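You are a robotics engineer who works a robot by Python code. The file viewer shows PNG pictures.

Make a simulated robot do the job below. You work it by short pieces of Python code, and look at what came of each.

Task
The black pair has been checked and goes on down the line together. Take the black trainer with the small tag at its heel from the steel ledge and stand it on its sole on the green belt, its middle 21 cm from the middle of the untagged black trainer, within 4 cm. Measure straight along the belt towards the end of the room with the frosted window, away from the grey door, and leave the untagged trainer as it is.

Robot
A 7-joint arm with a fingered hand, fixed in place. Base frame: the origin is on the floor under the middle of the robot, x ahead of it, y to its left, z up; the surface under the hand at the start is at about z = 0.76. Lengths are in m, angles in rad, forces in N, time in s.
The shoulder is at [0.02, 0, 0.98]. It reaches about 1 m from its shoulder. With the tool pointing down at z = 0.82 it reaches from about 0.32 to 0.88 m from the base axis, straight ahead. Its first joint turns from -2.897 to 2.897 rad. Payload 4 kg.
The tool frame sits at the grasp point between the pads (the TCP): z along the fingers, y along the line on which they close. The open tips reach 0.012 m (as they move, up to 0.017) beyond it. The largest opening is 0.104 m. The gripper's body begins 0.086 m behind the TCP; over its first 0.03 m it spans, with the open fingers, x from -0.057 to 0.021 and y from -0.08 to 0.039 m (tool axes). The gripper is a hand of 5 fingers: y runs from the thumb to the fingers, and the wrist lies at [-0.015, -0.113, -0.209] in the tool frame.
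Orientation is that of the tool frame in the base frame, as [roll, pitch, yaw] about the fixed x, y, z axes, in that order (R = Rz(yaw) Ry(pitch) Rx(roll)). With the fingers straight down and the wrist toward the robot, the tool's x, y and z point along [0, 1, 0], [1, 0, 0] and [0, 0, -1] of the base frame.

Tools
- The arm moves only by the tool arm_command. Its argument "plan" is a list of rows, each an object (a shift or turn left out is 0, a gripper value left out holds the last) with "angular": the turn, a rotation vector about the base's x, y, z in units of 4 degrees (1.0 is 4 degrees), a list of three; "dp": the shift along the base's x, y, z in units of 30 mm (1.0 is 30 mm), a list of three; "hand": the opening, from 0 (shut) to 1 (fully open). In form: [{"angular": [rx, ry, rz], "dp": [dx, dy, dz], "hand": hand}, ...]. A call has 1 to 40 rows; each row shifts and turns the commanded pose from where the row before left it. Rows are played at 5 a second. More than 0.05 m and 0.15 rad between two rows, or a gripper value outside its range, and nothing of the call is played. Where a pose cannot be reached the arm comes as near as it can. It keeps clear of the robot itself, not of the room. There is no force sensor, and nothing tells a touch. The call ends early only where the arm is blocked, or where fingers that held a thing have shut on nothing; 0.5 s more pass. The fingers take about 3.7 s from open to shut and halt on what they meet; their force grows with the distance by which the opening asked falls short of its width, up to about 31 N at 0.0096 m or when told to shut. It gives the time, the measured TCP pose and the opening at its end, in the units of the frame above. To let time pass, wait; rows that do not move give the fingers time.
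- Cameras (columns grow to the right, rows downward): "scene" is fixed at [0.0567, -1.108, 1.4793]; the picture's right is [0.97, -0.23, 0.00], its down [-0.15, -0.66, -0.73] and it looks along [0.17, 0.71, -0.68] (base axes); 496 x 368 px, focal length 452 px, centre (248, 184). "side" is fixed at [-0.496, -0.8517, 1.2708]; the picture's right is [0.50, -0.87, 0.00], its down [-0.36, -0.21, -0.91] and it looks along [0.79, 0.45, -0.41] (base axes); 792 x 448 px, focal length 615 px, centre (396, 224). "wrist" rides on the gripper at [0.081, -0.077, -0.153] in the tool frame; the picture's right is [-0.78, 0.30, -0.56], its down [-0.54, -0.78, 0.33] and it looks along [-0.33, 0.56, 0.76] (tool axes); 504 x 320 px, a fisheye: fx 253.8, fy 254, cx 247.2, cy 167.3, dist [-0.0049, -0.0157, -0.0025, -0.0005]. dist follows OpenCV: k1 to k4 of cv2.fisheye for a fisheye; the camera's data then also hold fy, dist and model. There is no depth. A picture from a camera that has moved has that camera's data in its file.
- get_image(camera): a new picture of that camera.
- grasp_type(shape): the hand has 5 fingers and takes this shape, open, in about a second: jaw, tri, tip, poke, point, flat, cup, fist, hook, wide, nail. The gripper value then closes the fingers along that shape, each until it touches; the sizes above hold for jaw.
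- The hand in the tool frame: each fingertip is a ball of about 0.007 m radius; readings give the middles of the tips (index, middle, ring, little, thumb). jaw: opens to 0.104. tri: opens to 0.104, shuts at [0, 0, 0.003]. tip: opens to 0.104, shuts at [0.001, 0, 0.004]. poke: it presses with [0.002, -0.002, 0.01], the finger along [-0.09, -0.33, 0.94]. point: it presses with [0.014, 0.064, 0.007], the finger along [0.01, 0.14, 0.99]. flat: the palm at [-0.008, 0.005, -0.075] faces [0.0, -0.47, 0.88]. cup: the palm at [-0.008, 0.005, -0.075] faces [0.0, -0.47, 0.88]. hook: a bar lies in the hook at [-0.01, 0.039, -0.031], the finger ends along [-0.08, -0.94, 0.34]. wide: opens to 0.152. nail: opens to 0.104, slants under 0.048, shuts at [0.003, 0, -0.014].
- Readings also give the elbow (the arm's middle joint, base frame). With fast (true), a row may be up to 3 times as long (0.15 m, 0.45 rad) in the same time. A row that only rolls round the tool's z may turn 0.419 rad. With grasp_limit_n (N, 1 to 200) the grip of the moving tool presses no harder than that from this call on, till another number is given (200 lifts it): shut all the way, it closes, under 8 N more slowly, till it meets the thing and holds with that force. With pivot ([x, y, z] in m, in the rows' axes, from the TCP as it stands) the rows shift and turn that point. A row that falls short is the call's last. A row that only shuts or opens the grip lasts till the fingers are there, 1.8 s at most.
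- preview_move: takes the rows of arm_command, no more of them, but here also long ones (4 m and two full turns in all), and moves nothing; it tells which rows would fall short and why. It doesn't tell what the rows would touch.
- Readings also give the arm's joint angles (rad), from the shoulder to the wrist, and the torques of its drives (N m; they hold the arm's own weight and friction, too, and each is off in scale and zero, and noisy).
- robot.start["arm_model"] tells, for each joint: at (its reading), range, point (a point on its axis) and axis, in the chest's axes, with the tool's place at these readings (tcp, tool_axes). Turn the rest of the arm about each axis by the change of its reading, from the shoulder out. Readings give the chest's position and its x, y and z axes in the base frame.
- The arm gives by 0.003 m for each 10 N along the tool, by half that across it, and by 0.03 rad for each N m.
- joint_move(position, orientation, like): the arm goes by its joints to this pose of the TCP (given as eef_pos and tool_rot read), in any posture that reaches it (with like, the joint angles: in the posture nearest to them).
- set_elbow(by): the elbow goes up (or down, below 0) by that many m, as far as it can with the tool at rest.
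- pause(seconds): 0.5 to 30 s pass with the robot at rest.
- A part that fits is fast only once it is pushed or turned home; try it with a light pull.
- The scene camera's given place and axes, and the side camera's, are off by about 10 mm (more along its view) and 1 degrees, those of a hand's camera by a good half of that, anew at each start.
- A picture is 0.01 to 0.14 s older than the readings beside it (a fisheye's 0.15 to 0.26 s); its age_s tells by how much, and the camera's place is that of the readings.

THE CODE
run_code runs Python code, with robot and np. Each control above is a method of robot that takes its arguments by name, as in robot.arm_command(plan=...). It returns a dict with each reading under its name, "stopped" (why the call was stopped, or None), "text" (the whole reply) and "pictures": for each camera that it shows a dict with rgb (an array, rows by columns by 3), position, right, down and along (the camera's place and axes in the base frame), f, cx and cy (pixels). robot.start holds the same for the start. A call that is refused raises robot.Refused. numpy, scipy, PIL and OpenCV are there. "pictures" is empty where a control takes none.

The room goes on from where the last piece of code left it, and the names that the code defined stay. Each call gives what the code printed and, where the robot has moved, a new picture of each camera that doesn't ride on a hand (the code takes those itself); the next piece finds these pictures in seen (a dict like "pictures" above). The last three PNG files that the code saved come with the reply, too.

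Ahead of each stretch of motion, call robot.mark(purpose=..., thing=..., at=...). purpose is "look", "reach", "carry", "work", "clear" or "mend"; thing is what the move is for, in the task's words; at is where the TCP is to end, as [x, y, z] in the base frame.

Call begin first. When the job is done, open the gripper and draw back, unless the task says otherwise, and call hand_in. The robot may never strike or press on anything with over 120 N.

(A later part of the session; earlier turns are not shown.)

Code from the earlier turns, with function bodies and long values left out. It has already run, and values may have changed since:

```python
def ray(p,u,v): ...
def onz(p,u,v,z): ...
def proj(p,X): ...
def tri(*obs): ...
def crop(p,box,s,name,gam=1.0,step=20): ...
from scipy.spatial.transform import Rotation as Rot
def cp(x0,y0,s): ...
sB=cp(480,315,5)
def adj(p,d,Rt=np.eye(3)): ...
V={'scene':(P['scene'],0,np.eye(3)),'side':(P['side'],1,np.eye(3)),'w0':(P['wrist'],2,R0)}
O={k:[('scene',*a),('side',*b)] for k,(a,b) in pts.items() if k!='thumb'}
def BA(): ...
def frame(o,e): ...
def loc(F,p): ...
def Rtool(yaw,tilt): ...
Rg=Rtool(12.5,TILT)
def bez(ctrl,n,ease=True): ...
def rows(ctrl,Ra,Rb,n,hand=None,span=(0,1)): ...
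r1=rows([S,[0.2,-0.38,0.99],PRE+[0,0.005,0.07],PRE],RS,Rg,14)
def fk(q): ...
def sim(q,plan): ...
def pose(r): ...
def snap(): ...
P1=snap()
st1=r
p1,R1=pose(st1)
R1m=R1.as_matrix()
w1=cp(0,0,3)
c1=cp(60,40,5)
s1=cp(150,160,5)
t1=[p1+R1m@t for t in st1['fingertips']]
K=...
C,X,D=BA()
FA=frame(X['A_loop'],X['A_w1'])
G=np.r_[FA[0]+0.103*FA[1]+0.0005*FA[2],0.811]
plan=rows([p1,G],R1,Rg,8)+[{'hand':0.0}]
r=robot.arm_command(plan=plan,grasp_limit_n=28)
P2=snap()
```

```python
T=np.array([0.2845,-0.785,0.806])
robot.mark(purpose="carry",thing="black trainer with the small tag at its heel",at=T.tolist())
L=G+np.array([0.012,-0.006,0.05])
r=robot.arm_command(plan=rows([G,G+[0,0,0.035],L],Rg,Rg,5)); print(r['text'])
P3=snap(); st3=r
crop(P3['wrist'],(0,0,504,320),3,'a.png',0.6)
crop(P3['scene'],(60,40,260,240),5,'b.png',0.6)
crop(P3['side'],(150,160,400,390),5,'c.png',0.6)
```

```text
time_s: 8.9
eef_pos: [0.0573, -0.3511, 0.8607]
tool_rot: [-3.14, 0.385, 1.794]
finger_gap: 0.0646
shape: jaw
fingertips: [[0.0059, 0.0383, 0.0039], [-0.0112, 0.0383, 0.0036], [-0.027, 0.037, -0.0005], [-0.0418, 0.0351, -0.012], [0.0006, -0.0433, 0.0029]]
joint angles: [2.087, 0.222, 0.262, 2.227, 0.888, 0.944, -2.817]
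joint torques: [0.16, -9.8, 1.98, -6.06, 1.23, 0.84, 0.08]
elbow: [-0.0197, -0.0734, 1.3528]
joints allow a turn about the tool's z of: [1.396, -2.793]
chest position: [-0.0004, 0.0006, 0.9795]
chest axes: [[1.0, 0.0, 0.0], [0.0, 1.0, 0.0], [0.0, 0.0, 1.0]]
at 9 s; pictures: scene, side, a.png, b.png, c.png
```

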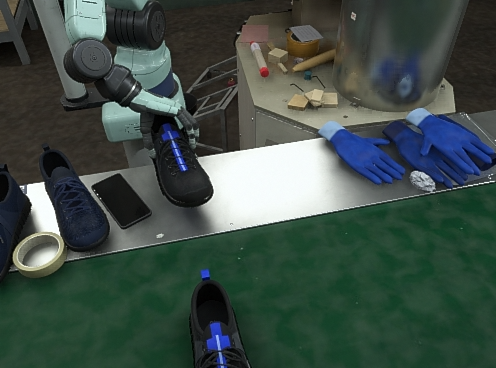

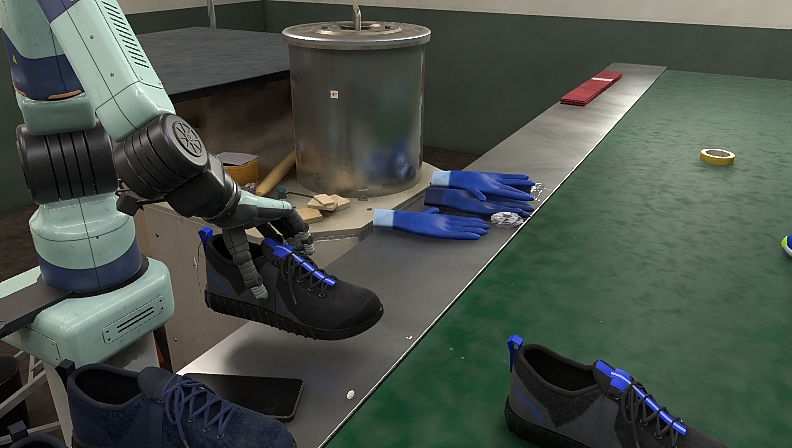

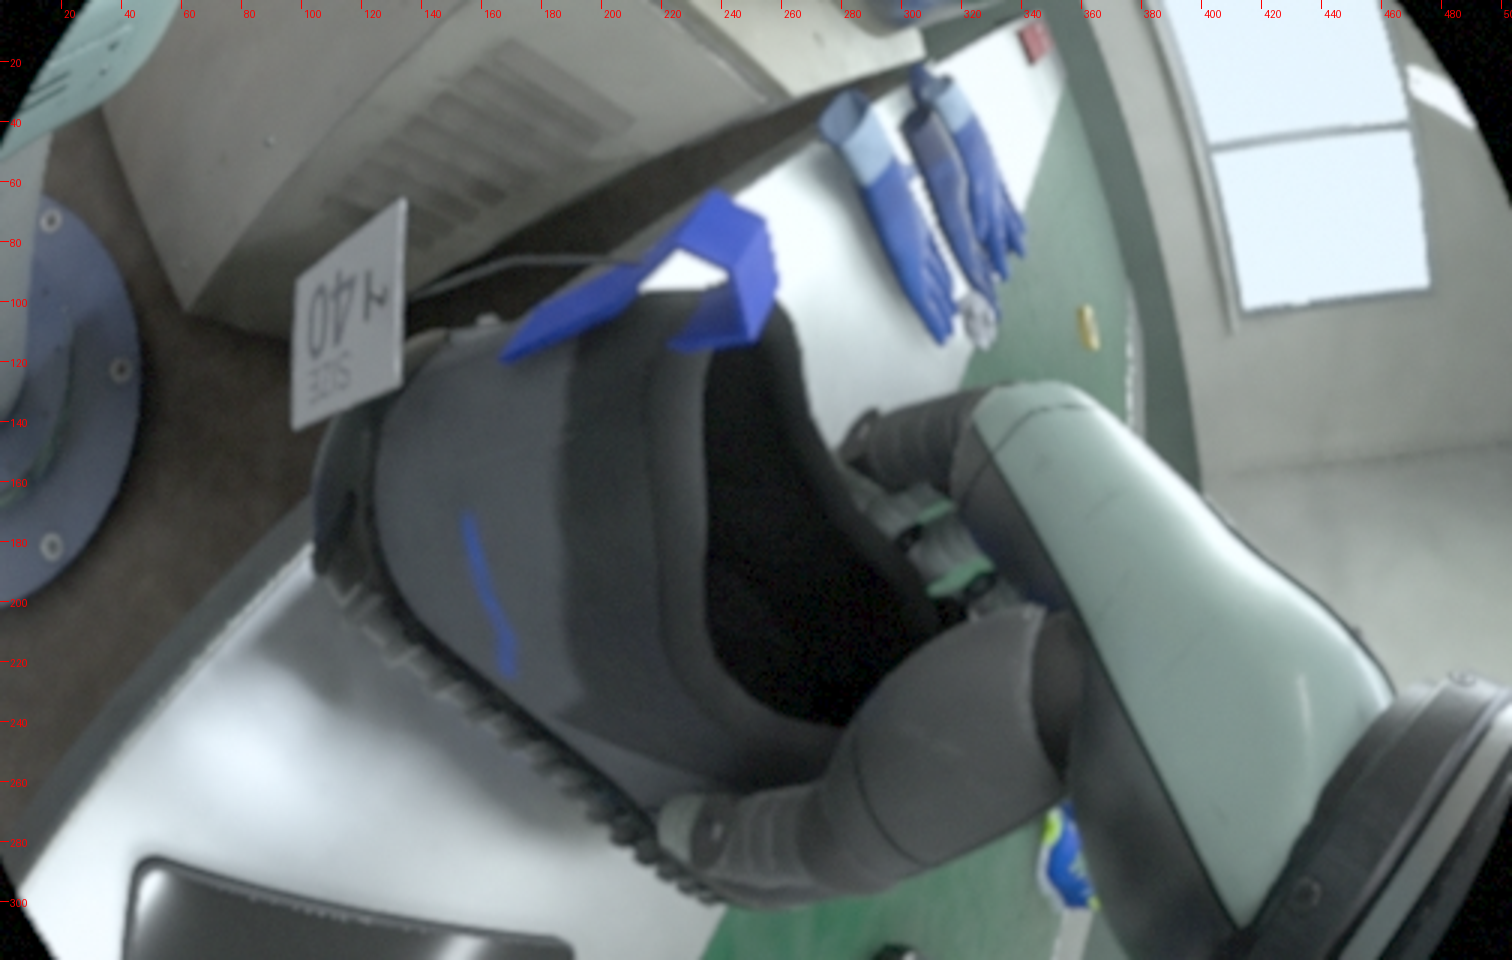

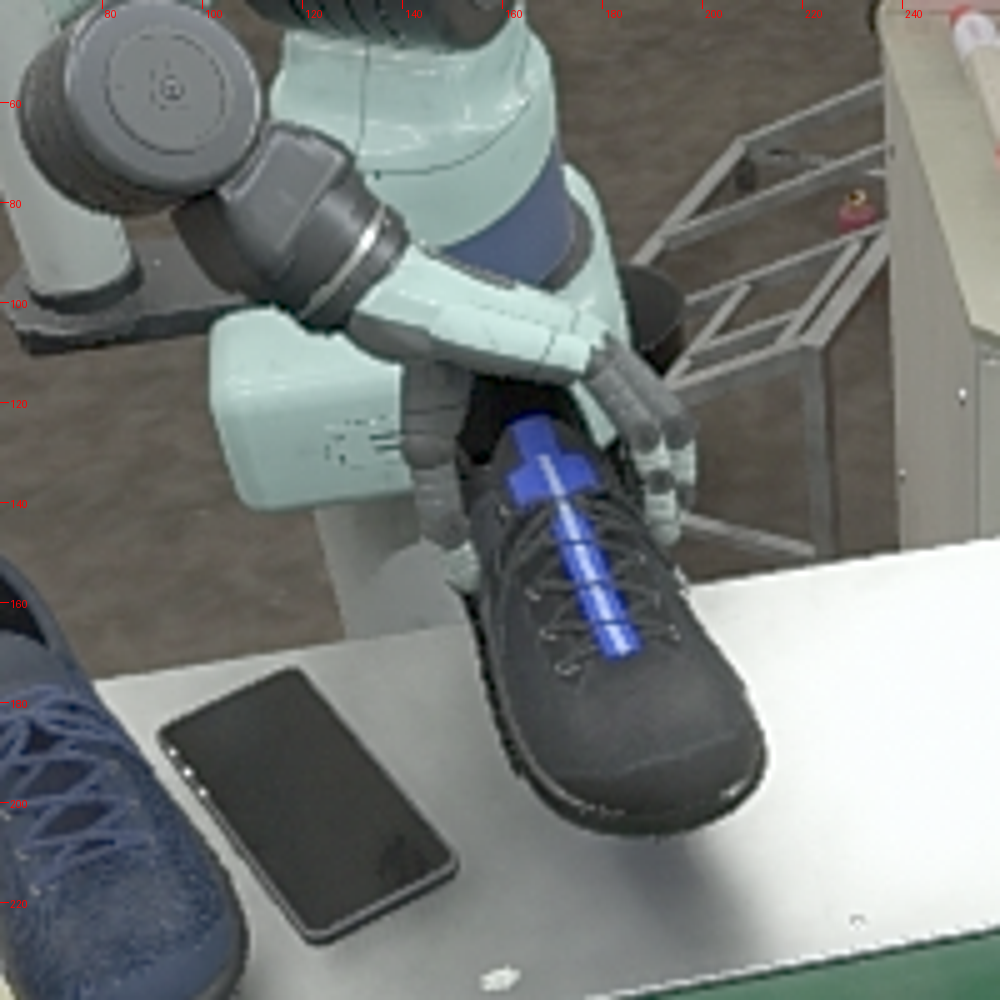

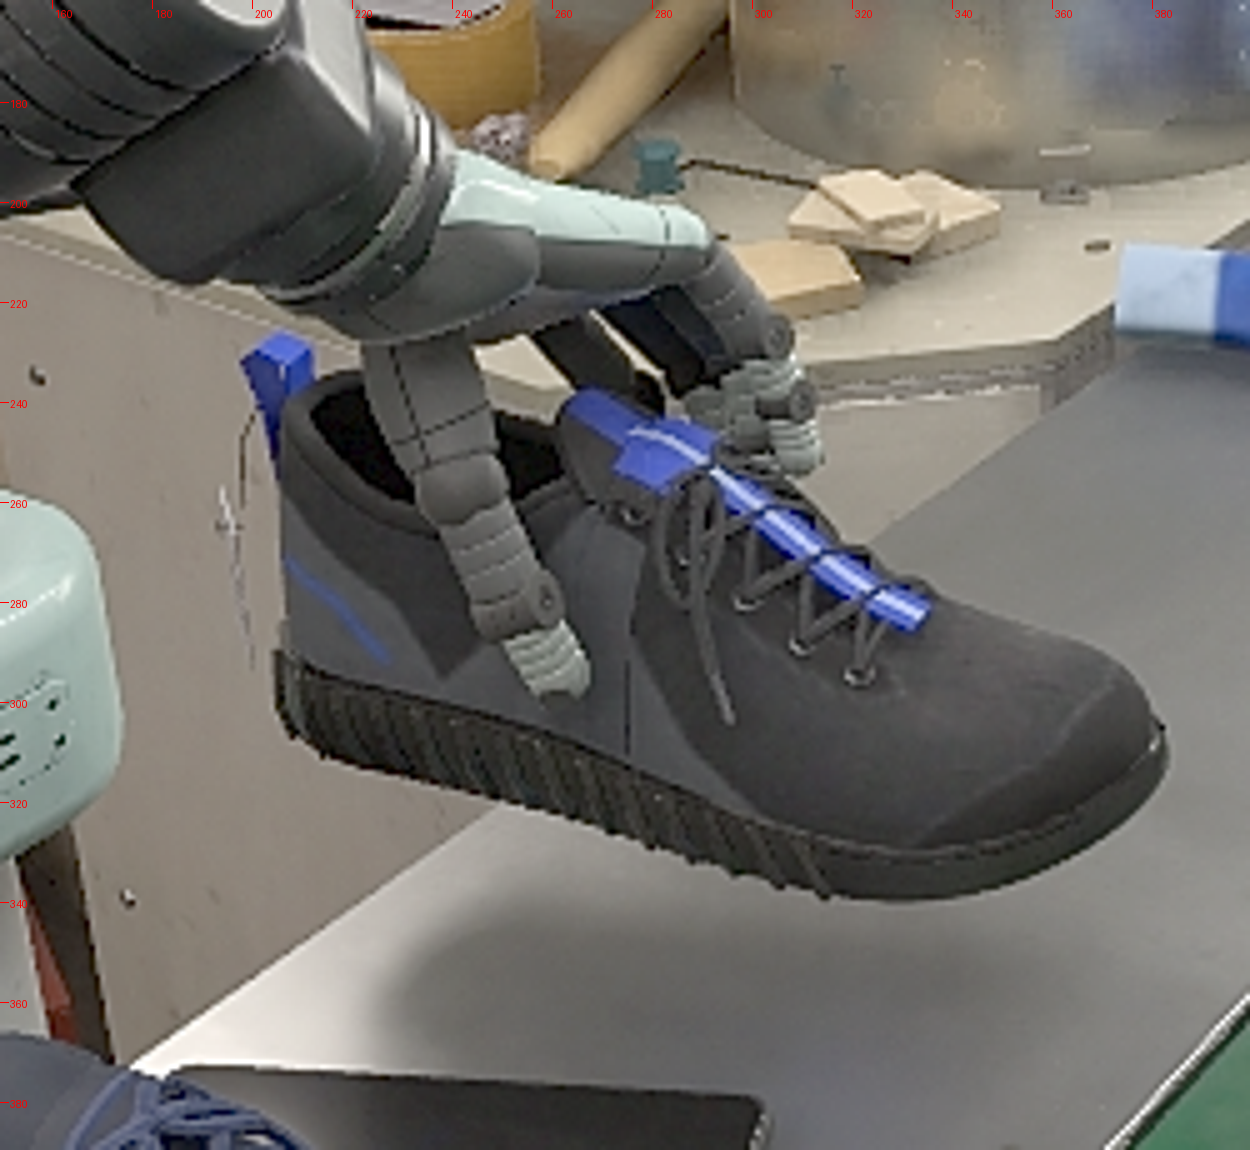

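```python
Rp=Rtool(-1.0,22.7)
T=np.array([0.2855,-0.785,0.807]); H=T+[0,0,0.018]
ctrl=[L,[0.22,-0.42,0.90],[0.28,-0.60,0.88],T+[0,0.01,0.075],H]
pp,u=bez(ctrl,20); print(pp[::2])
plan=rows(ctrl,Rg,Rp,20,span=(0.1,0.9))
pv=robot.preview_move(plan=plan+rows([H,T],Rp,Rp,3))['text']; print(pv)
if pv.startswith('every row'):
    robot.mark(purpose="carry",thing="black trainer with the small tag at its heel",at=T.tolist())
    r=robot.arm_command(plan=plan); print(r['text'])
    P4=snap(); st4=r
    crop(P4['wrist'],(0,0,504,320),3,'a.png',0.6)
    crop(P4['scene'],(260,168,460,368),5,'b.png',0.6)
    crop(P4['side'],(490,180,760,410),5,'c.png',0.6)
```

```text
[[ 0.0561 -0.3515  0.861 ]
 [ 0.0678 -0.3567  0.8637]
 [ 0.1005 -0.3747  0.8706]
 [ 0.1464 -0.411   0.8782]
 [ 0.1938 -0.4682  0.883 ]
 [ 0.2328 -0.5409  0.8833]
 [ 0.2598 -0.6188  0.8791]
 [ 0.2757 -0.6911  0.8707]
 [ 0.2832 -0.748   0.8568]
 [ 0.2854 -0.7797  0.8368]
 [ 0.2855 -0.785   0.825 ]]
every row is in reach
fingertips at the last pose, as now bent (base frame): [[0.324, -0.781, 0.801], [0.325, -0.797, 0.808], [0.322, -0.81, 0.818], [0.32, -0.819, 0.835], [0.243, -0.785, 0.804]]
time_s: 13.5
eef_pos: [0.2855, -0.7853, 0.8254]
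tool_rot: [-3.139, 0.399, 1.557]
finger_gap: 0.0625
shape: jaw
fingertips: [[0.0059, 0.0383, 0.0039], [-0.0102, 0.0383, 0.004], [-0.0268, 0.0371, 0.0015], [-0.0418, 0.0351, -0.012], [0.0, -0.0434, 0.003]]
joint angles: [1.393, 1.246, 0.126, 0.532, 0.553, 0.935, -1.738]
joint torques: [-0.23, -29.91, 2.62, -10.57, 1.15, -0.46, 0.17]
elbow: [0.084, -0.3521, 1.1012]
joints allow a turn about the tool's z of: [1.222, -0.175]
chest position: [-0.0004, 0.0005, 0.9795]
chest axes: [[1.0, 0.0, 0.0], [0.0, 1.0, 0.0001], [0.0, -0.0001, 1.0]]
at 13 s; pictures: scene, side, a.png, b.png, c.png
```

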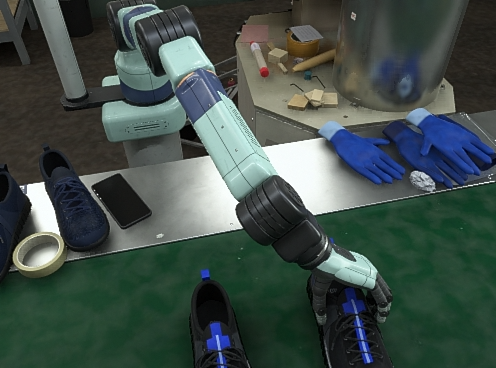

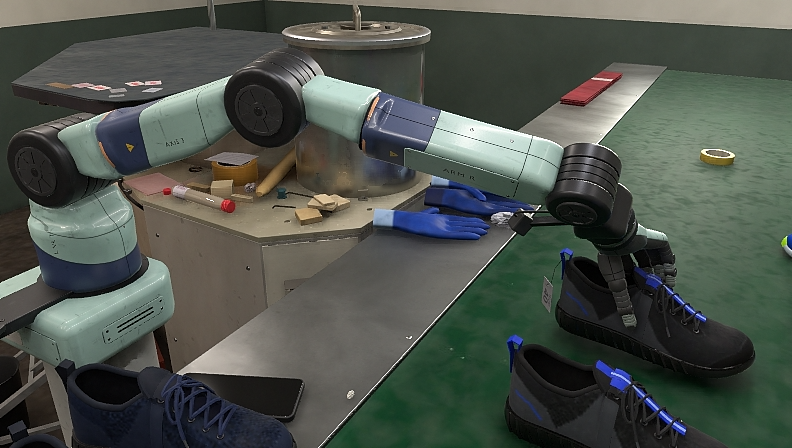

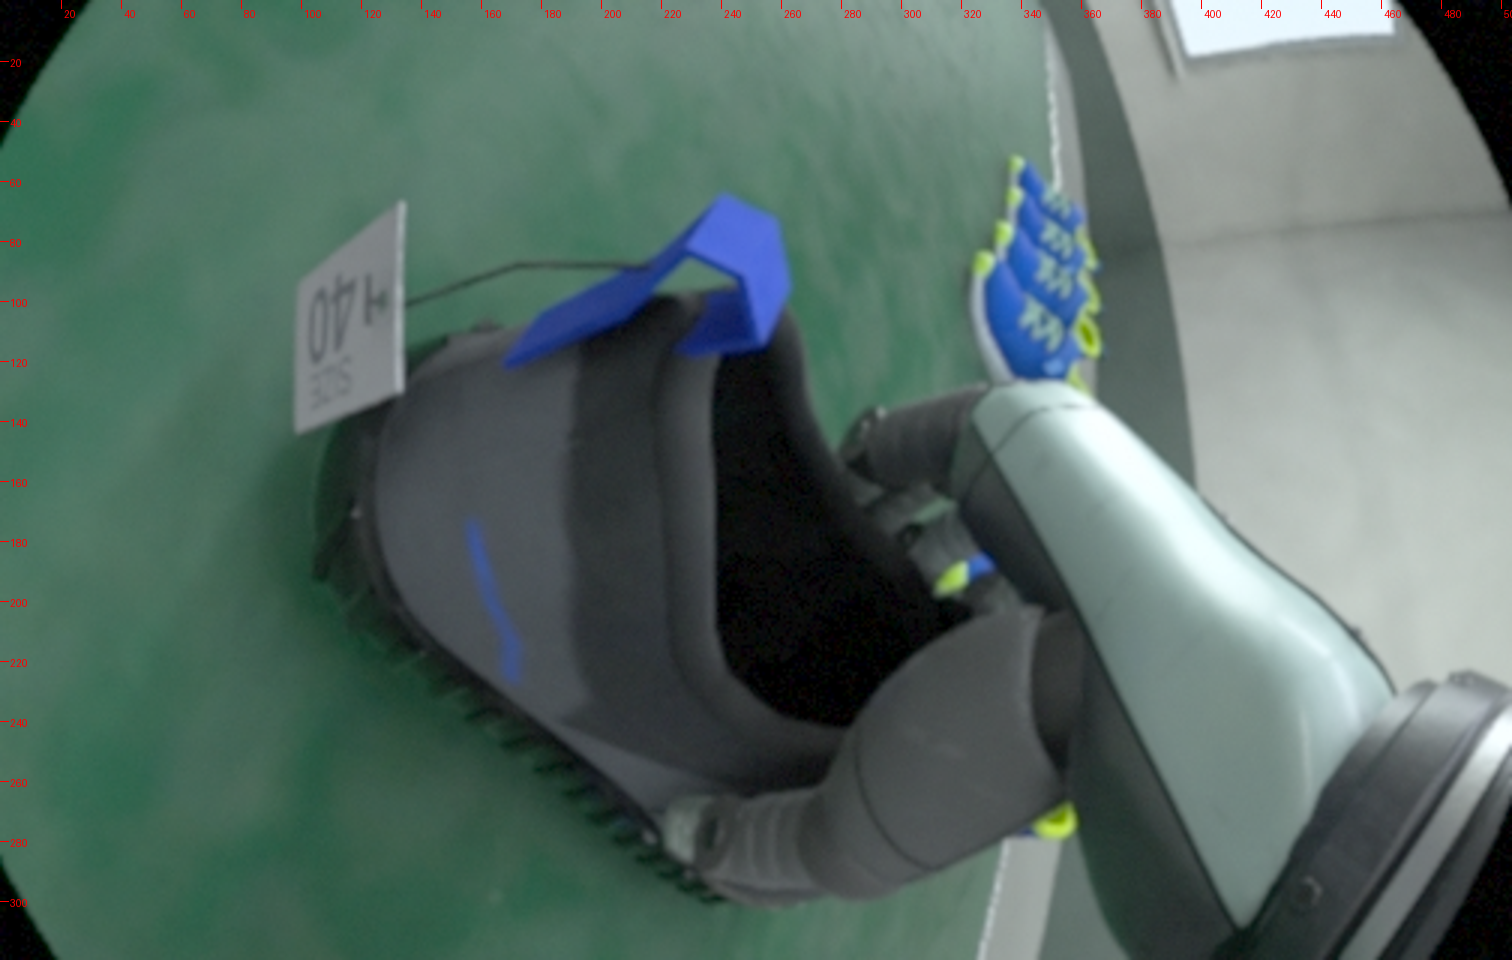

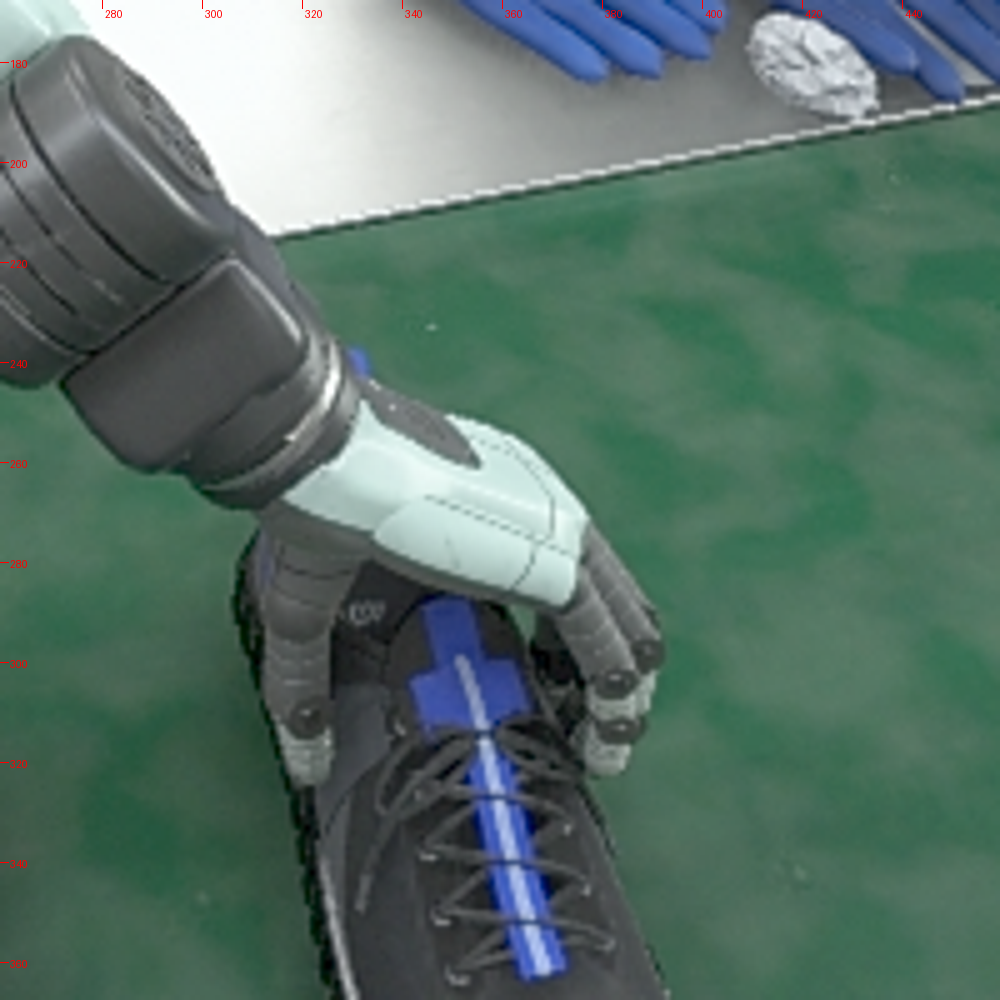

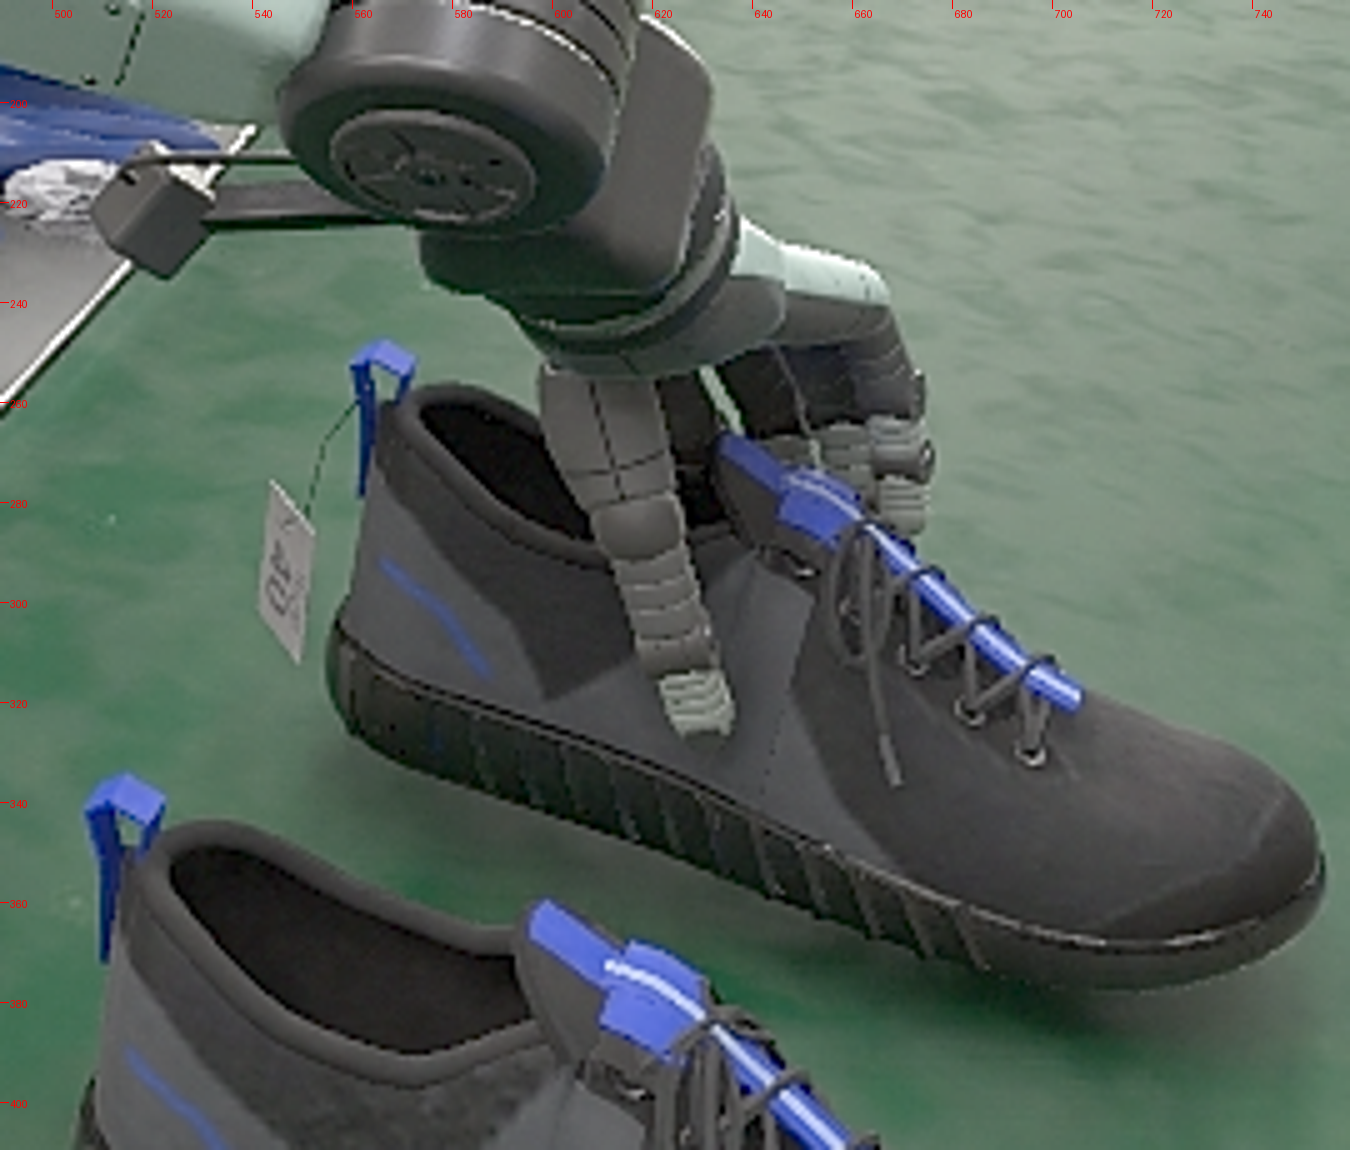

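```python
p4,R4=pose(st4); c4=cp(260,168,5); s4=cp(490,180,5)
W4=adj(P4['wrist'],D[2],R4.as_matrix())
for n,a,b in [('B_w0',c4(461,656),s4(783,477)),('B_lace1',c4(484,737),s4(872,523)),('B_tongue',c4(447,598),s4(724,442))]:
    x,e=tri((C['scene'],*a),(C['side'],*b)); print(n,x,x-X[n],e)
x,e=tri((C['scene'],*c4(543,976)),(C['side'],*s4(1080,697))); print('w1',x,e, 'B',onz(C['side'],*sB(1028,582),0.815))
x,e=tri((W4,*w1(706,220)),(C['side'],*s4(378,349))); print('loop',x,x-X['B_loop'],e)
th=p4+R4.apply(st4['fingertips'][4]); print('thumb',th,tri((C['scene'],*c4(310,764)),(C['side'],*s4(702,712))))
```

```text
B_w0 [ 0.2828 -0.7911  0.8726] [0.2091 0.0001 0.017 ] [array([-0. , -0.1]), array([0.1, 0.1])]
B_lace1 [ 0.2815 -0.8145  0.8658] [ 0.2079 -0.0009  0.0169] [array([-0. , -0.2]), array([0.1, 0.1])]
B_tongue [ 0.2841 -0.7748  0.8784] [0.21   0.0011 0.0143] [array([-0. ,  0.2]), array([-0.1, -0.1])]
w1 [ 0.2819 -0.8716  0.8294] [array([-0.1, -0.8]), array([0.7, 0.6])] B [ 0.0702 -0.8718  0.815 ]
loop [ 0.2903 -0.6806  0.8802] [0.2159 0.002  0.0162] [array([-0.3,  0.1]), array([ 0. , -0.1])]
thumb [ 0.2421 -0.7858  0.8227] (array([ 0.2418, -0.7869,  0.8201]), [array([-0.1, -1. ]), array([0.9, 0.9])])
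at 13 s; pictures: none, as the robot has not moved
```

```python
robot.mark(purpose="carry",thing="black trainer with the small tag at its heel",at=T.tolist())
r=robot.arm_command(plan=rows([H,T],Rp,Rp,4)); print(r['text'])
P5=snap(); st5=r
crop(P5['wrist'],(0,0,504,320),3,'a.png',0.6)
crop(P5['side'],(490,180,760,410),5,'c.png',0.6)
```

```text
time_s: 14.7
eef_pos: [0.2856, -0.7852, 0.8084]
tool_rot: [3.139, 0.402, 1.554]
finger_gap: 0.0625
shape: jaw
fingertips: [[0.0059, 0.0383, 0.0039], [-0.0102, 0.0383, 0.004], [-0.0268, 0.0371, 0.0015], [-0.0418, 0.0351, -0.012], [0.0, -0.0434, 0.003]]
joint angles: [1.396, 1.264, 0.134, 0.545, 0.557, 0.909, -1.759]
joint torques: [0.13, -29.8, 2.64, -9.76, 1.13, -0.7, 0.07]
elbow: [0.0825, -0.3585, 1.0962]
joints allow a turn about the tool's z of: [2.793, -0.175]
chest position: [-0.0004, 0.0006, 0.9795]
chest axes: [[1.0, 0.0, 0.0], [0.0, 1.0, 0.0], [0.0, 0.0, 1.0]]
at 15 s; pictures: scene, side, a.png, c.png
```

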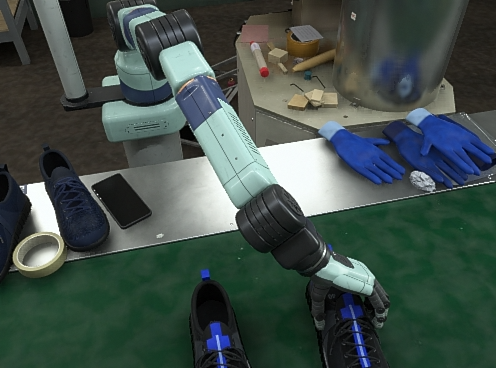

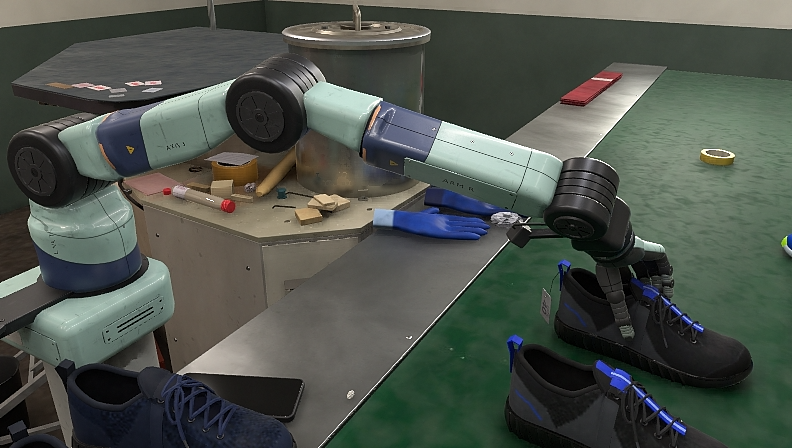

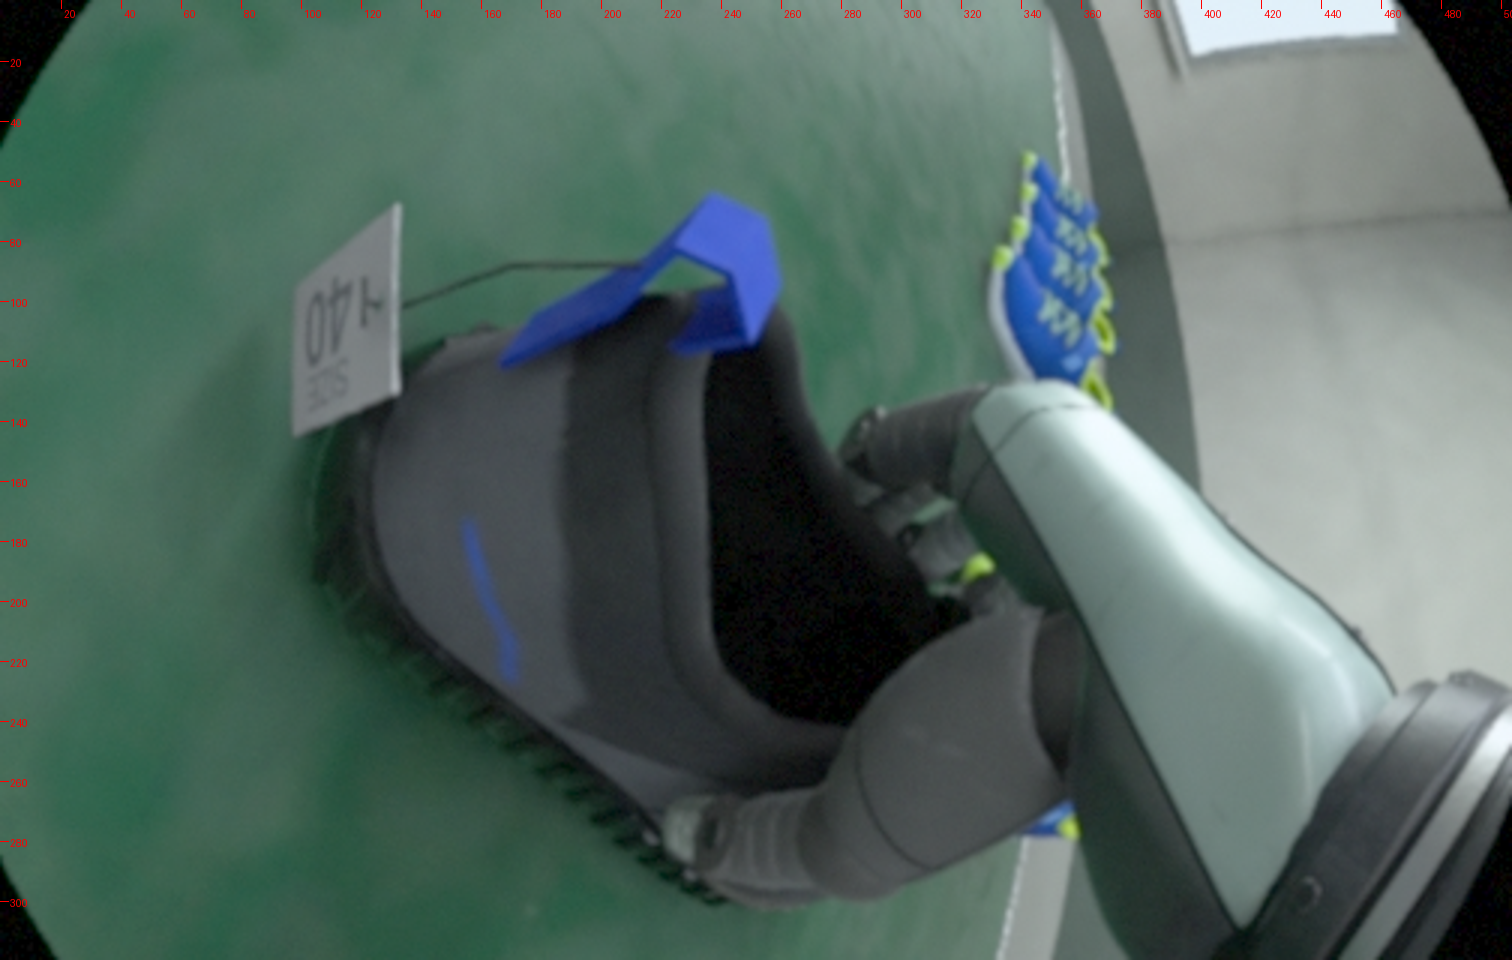

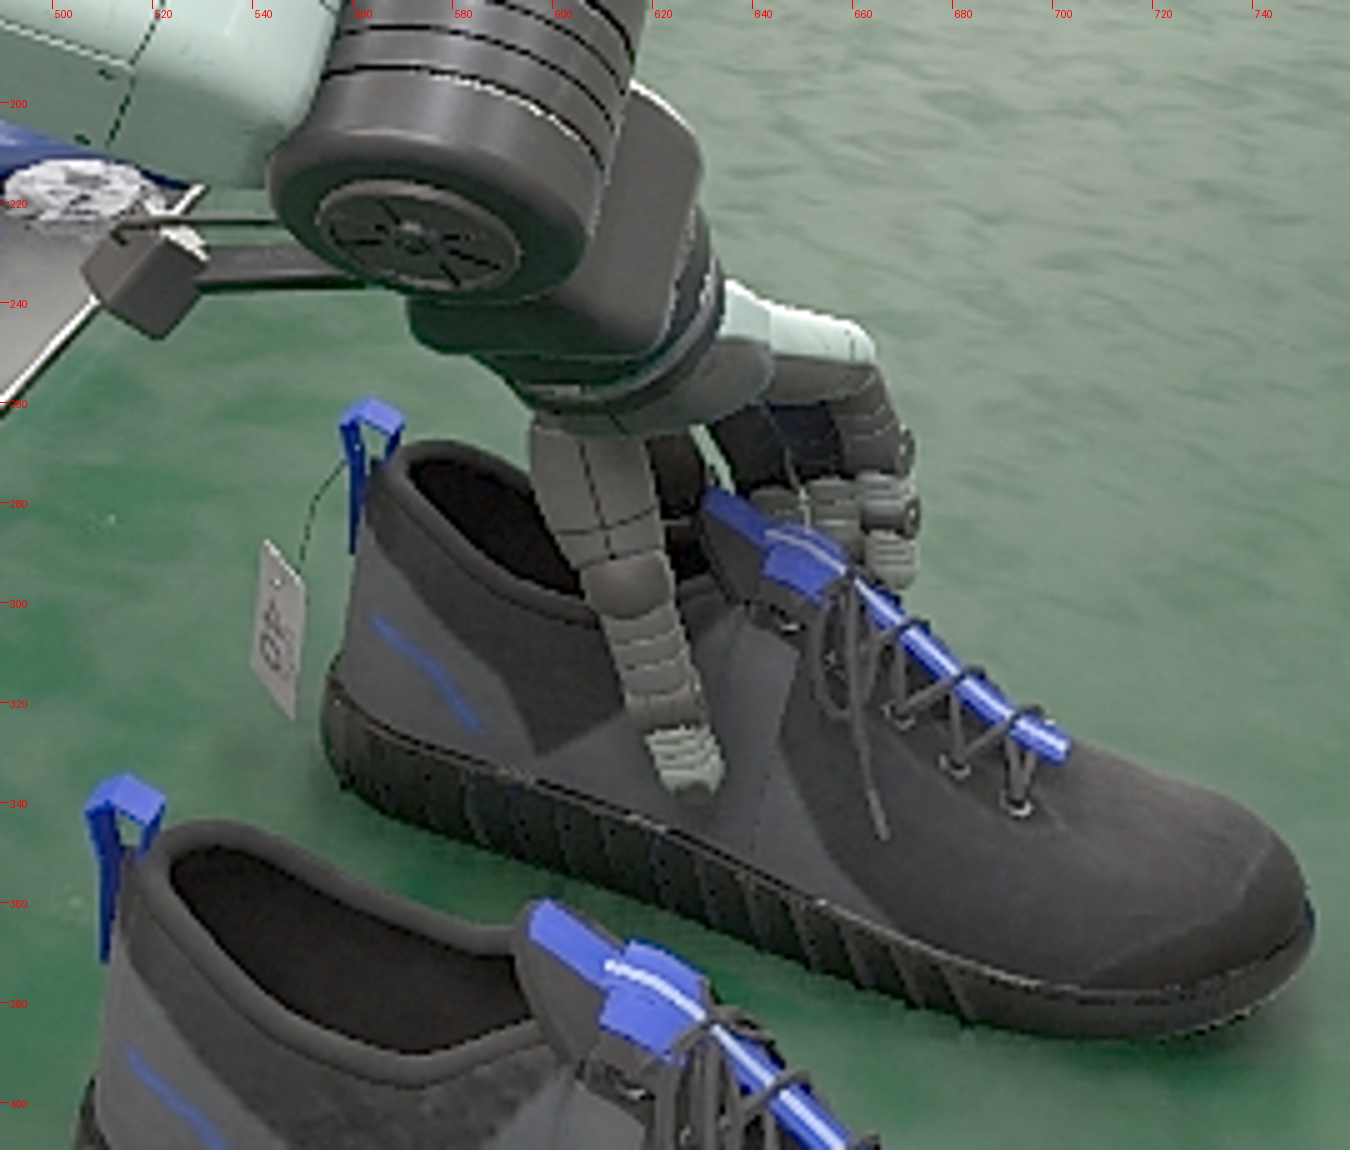

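```python
E=T+[0,0.09,0.17]
plan=[{'hand':1.0}]+rows([T,T+[0,0.025,0.10],E],Rp,Rp,9,hand=1.0)
pv=robot.preview_move(plan=plan)['text']; print(pv)
if pv.startswith('every row'):
    robot.mark(purpose="clear",thing="black trainer with the small tag at its heel",at=E.tolist())
    r=robot.arm_command(plan=plan); print(r['text'])
    P6=snap(); st6=r
    crop(P6['wrist'],(0,0,504,320),3,'a.png',0.6)
    crop(P6['scene'],(170,218,420,368),6,'b.png',0.6)
    crop(P6['side'],(490,218,760,448),5,'c.png',0.6)
```

```text
every row is in reach
fingertips at the last pose, as now bent (base frame): [[0.324, -0.691, 0.971], [0.325, -0.706, 0.978], [0.322, -0.721, 0.987], [0.32, -0.729, 1.005], [0.243, -0.695, 0.975]]
time_s: 18.2
eef_pos: [0.285, -0.6962, 0.978]
tool_rot: [-3.141, 0.402, 1.557]
finger_gap: 0.0962
shape: jaw
fingertips: [[0.0054, 0.0575, 0.0031], [-0.0098, 0.0591, 0.0022], [-0.0271, 0.0601, 0.0002], [-0.043, 0.056, -0.0181], [0.0003, -0.0595, 0.0009]]
joint angles: [1.401, 0.796, 0.143, 0.967, 0.545, 0.918, -1.682]
joint torques: [-0.36, -22.91, 2.07, -8.92, 0.84, -0.35, 0.23]
elbow: [0.065, -0.2664, 1.2458]
joints allow a turn about the tool's z of: [3.316, -0.698]
chest position: [-0.0004, 0.0006, 0.9795]
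chest axes: [[1.0, 0.0, 0.0], [0.0, 1.0, 0.0], [0.0, 0.0, 1.0]]
at 18 s; pictures: scene, side, a.png, b.png, c.png
```

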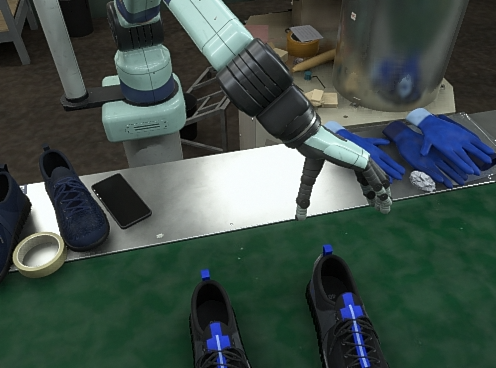

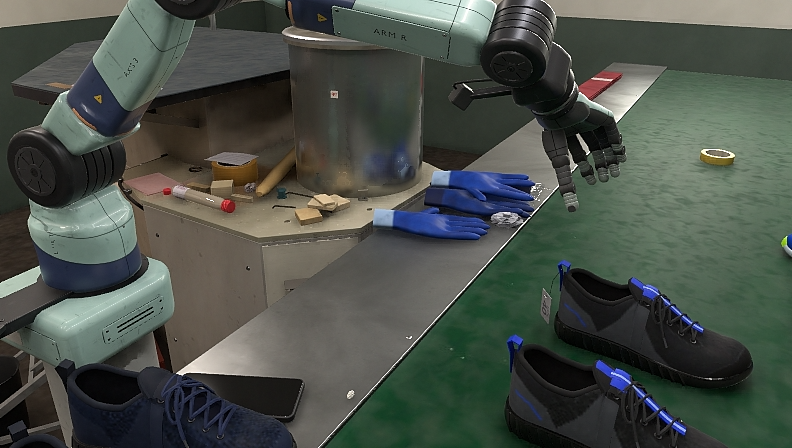

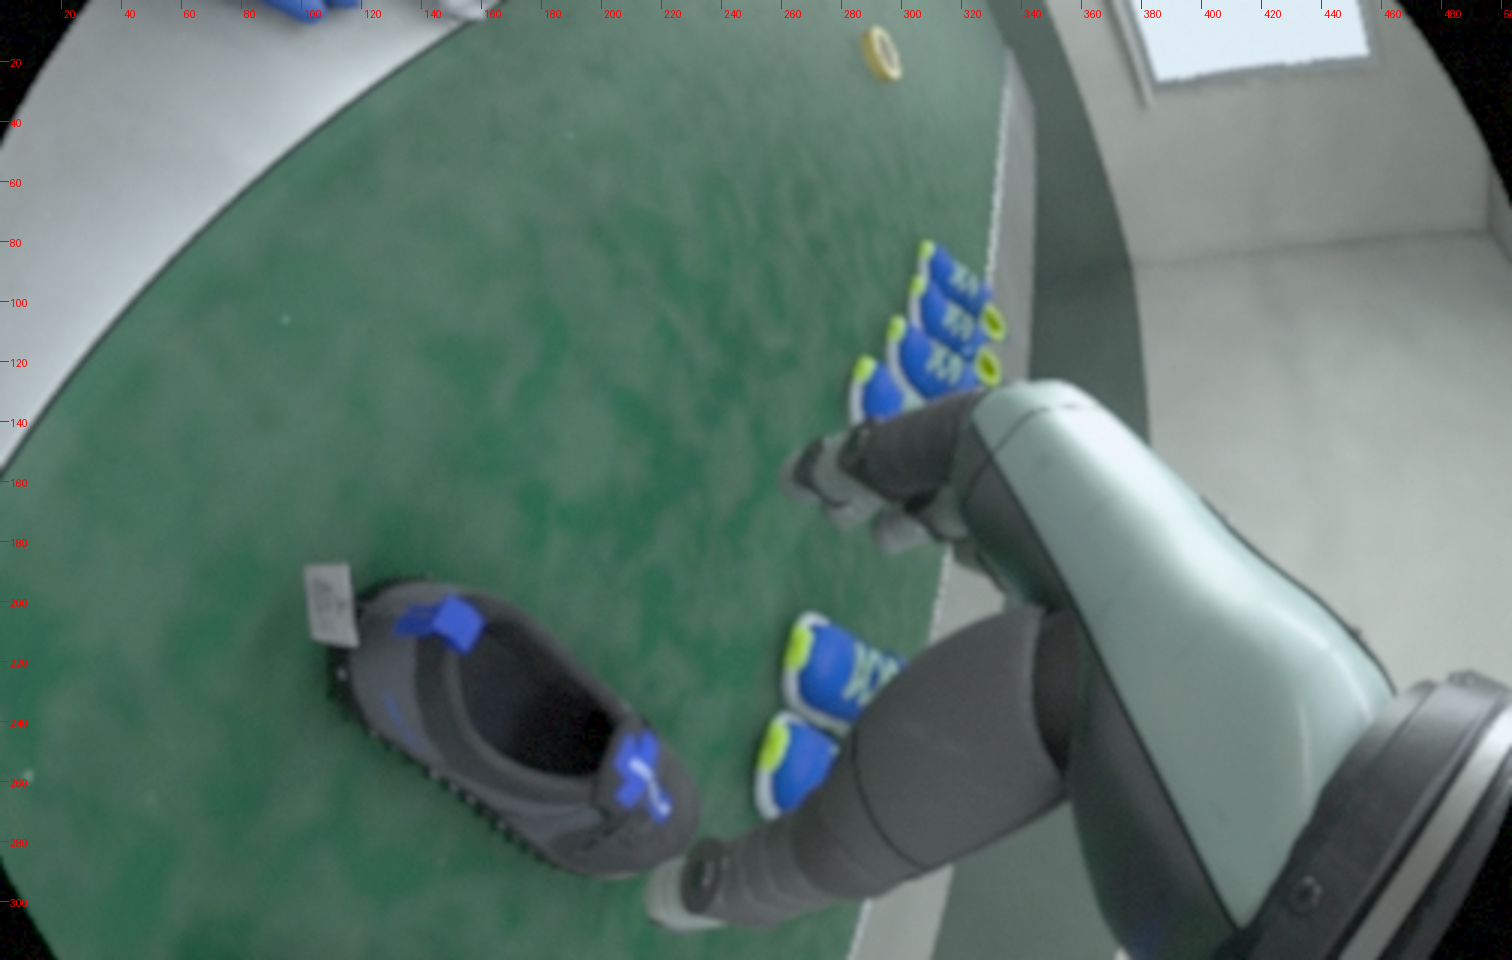

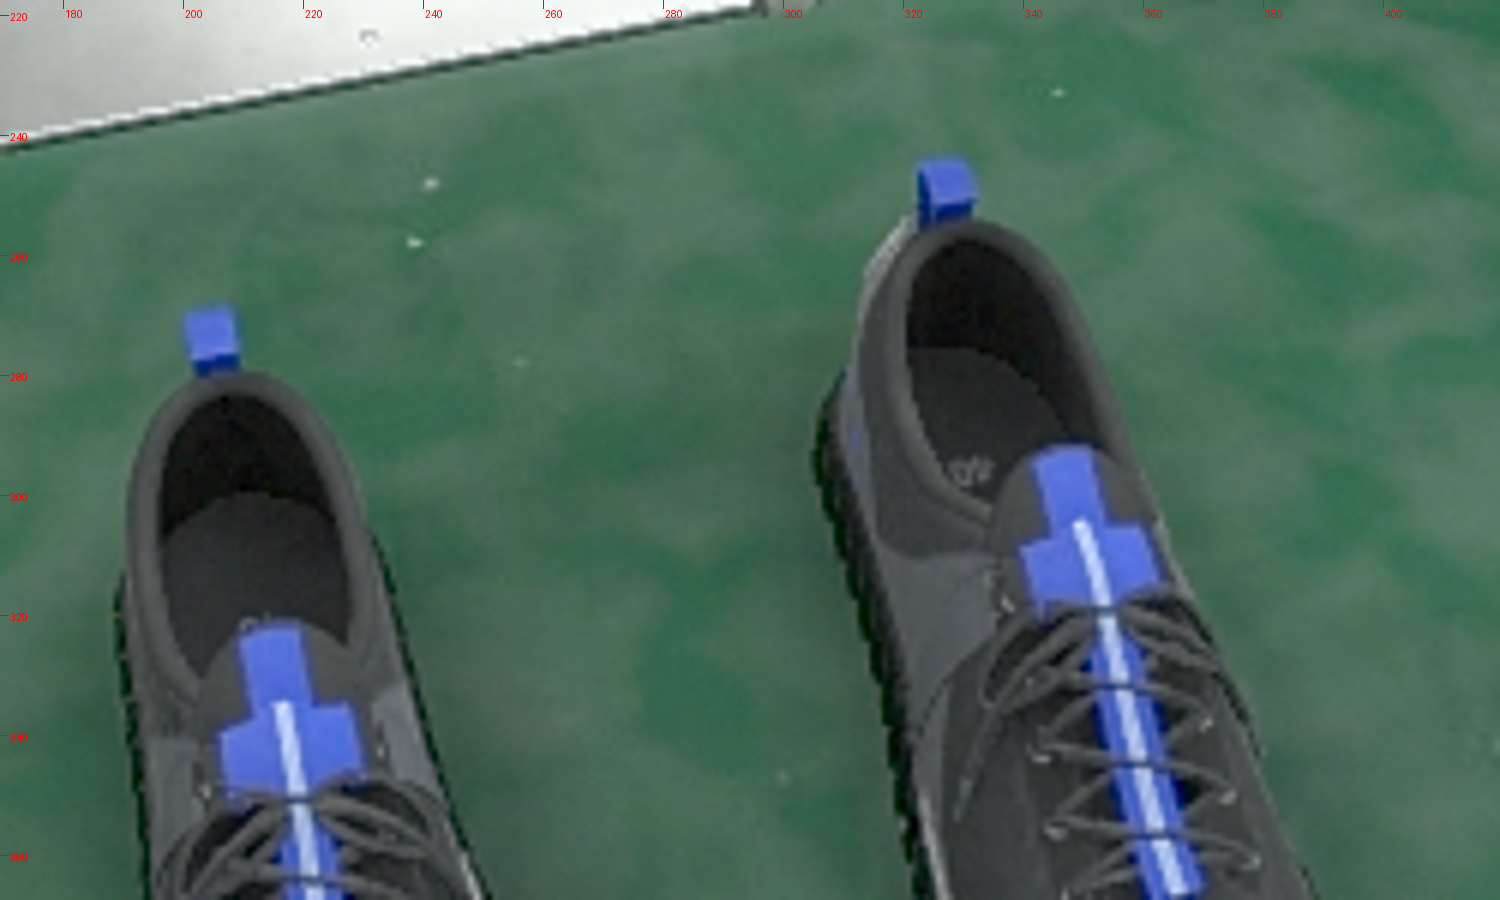

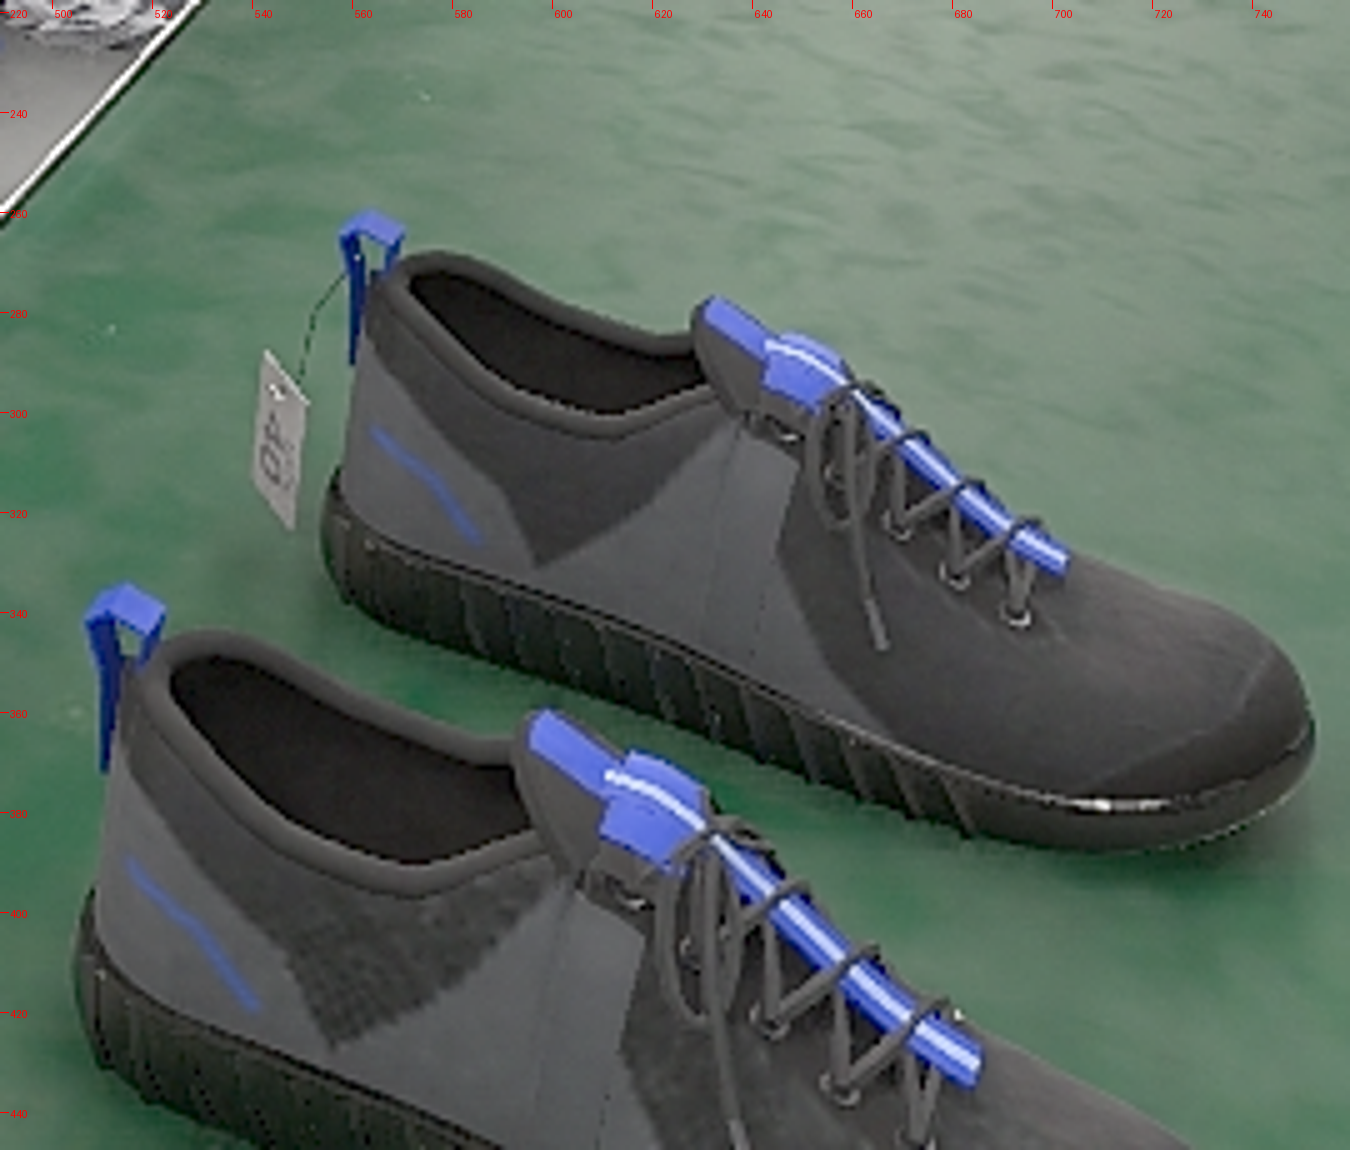

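```python
c6=cp(170,218,6); s6=cp(490,218,5)
for n,a,b,a2,b2 in [('loop',c6(947,172),s6(366,219),c6(210,322),s6(120,595)),('stripe',c6(1079,521),s6(766,344),c6(282,703),s6(606,775)),('lace',c6(1103,609),s6(856,391),c6(298,799),s6(712,835))]:
    x,_=tri((C['scene'],*a),(C['side'],*b)); y,_=tri((C['scene'],*a2),(C['side'],*b2)); print(n,x,y,x-y)
```

```text
loop [ 0.2859 -0.6808  0.8625] [ 0.0743 -0.6828  0.8639] [ 0.2115  0.0019 -0.0013]
stripe [ 0.2823 -0.7899  0.855 ] [ 0.0737 -0.7913  0.8555] [ 0.2085  0.0014 -0.0006]
lace [ 0.2803 -0.8129  0.8492] [ 0.0731 -0.8136  0.8493] [ 0.2072  0.0008 -0.0001]
at 18 s; pictures: none, as the robot has not moved
```

Request:
hand_in()

```text
Handed in.
```

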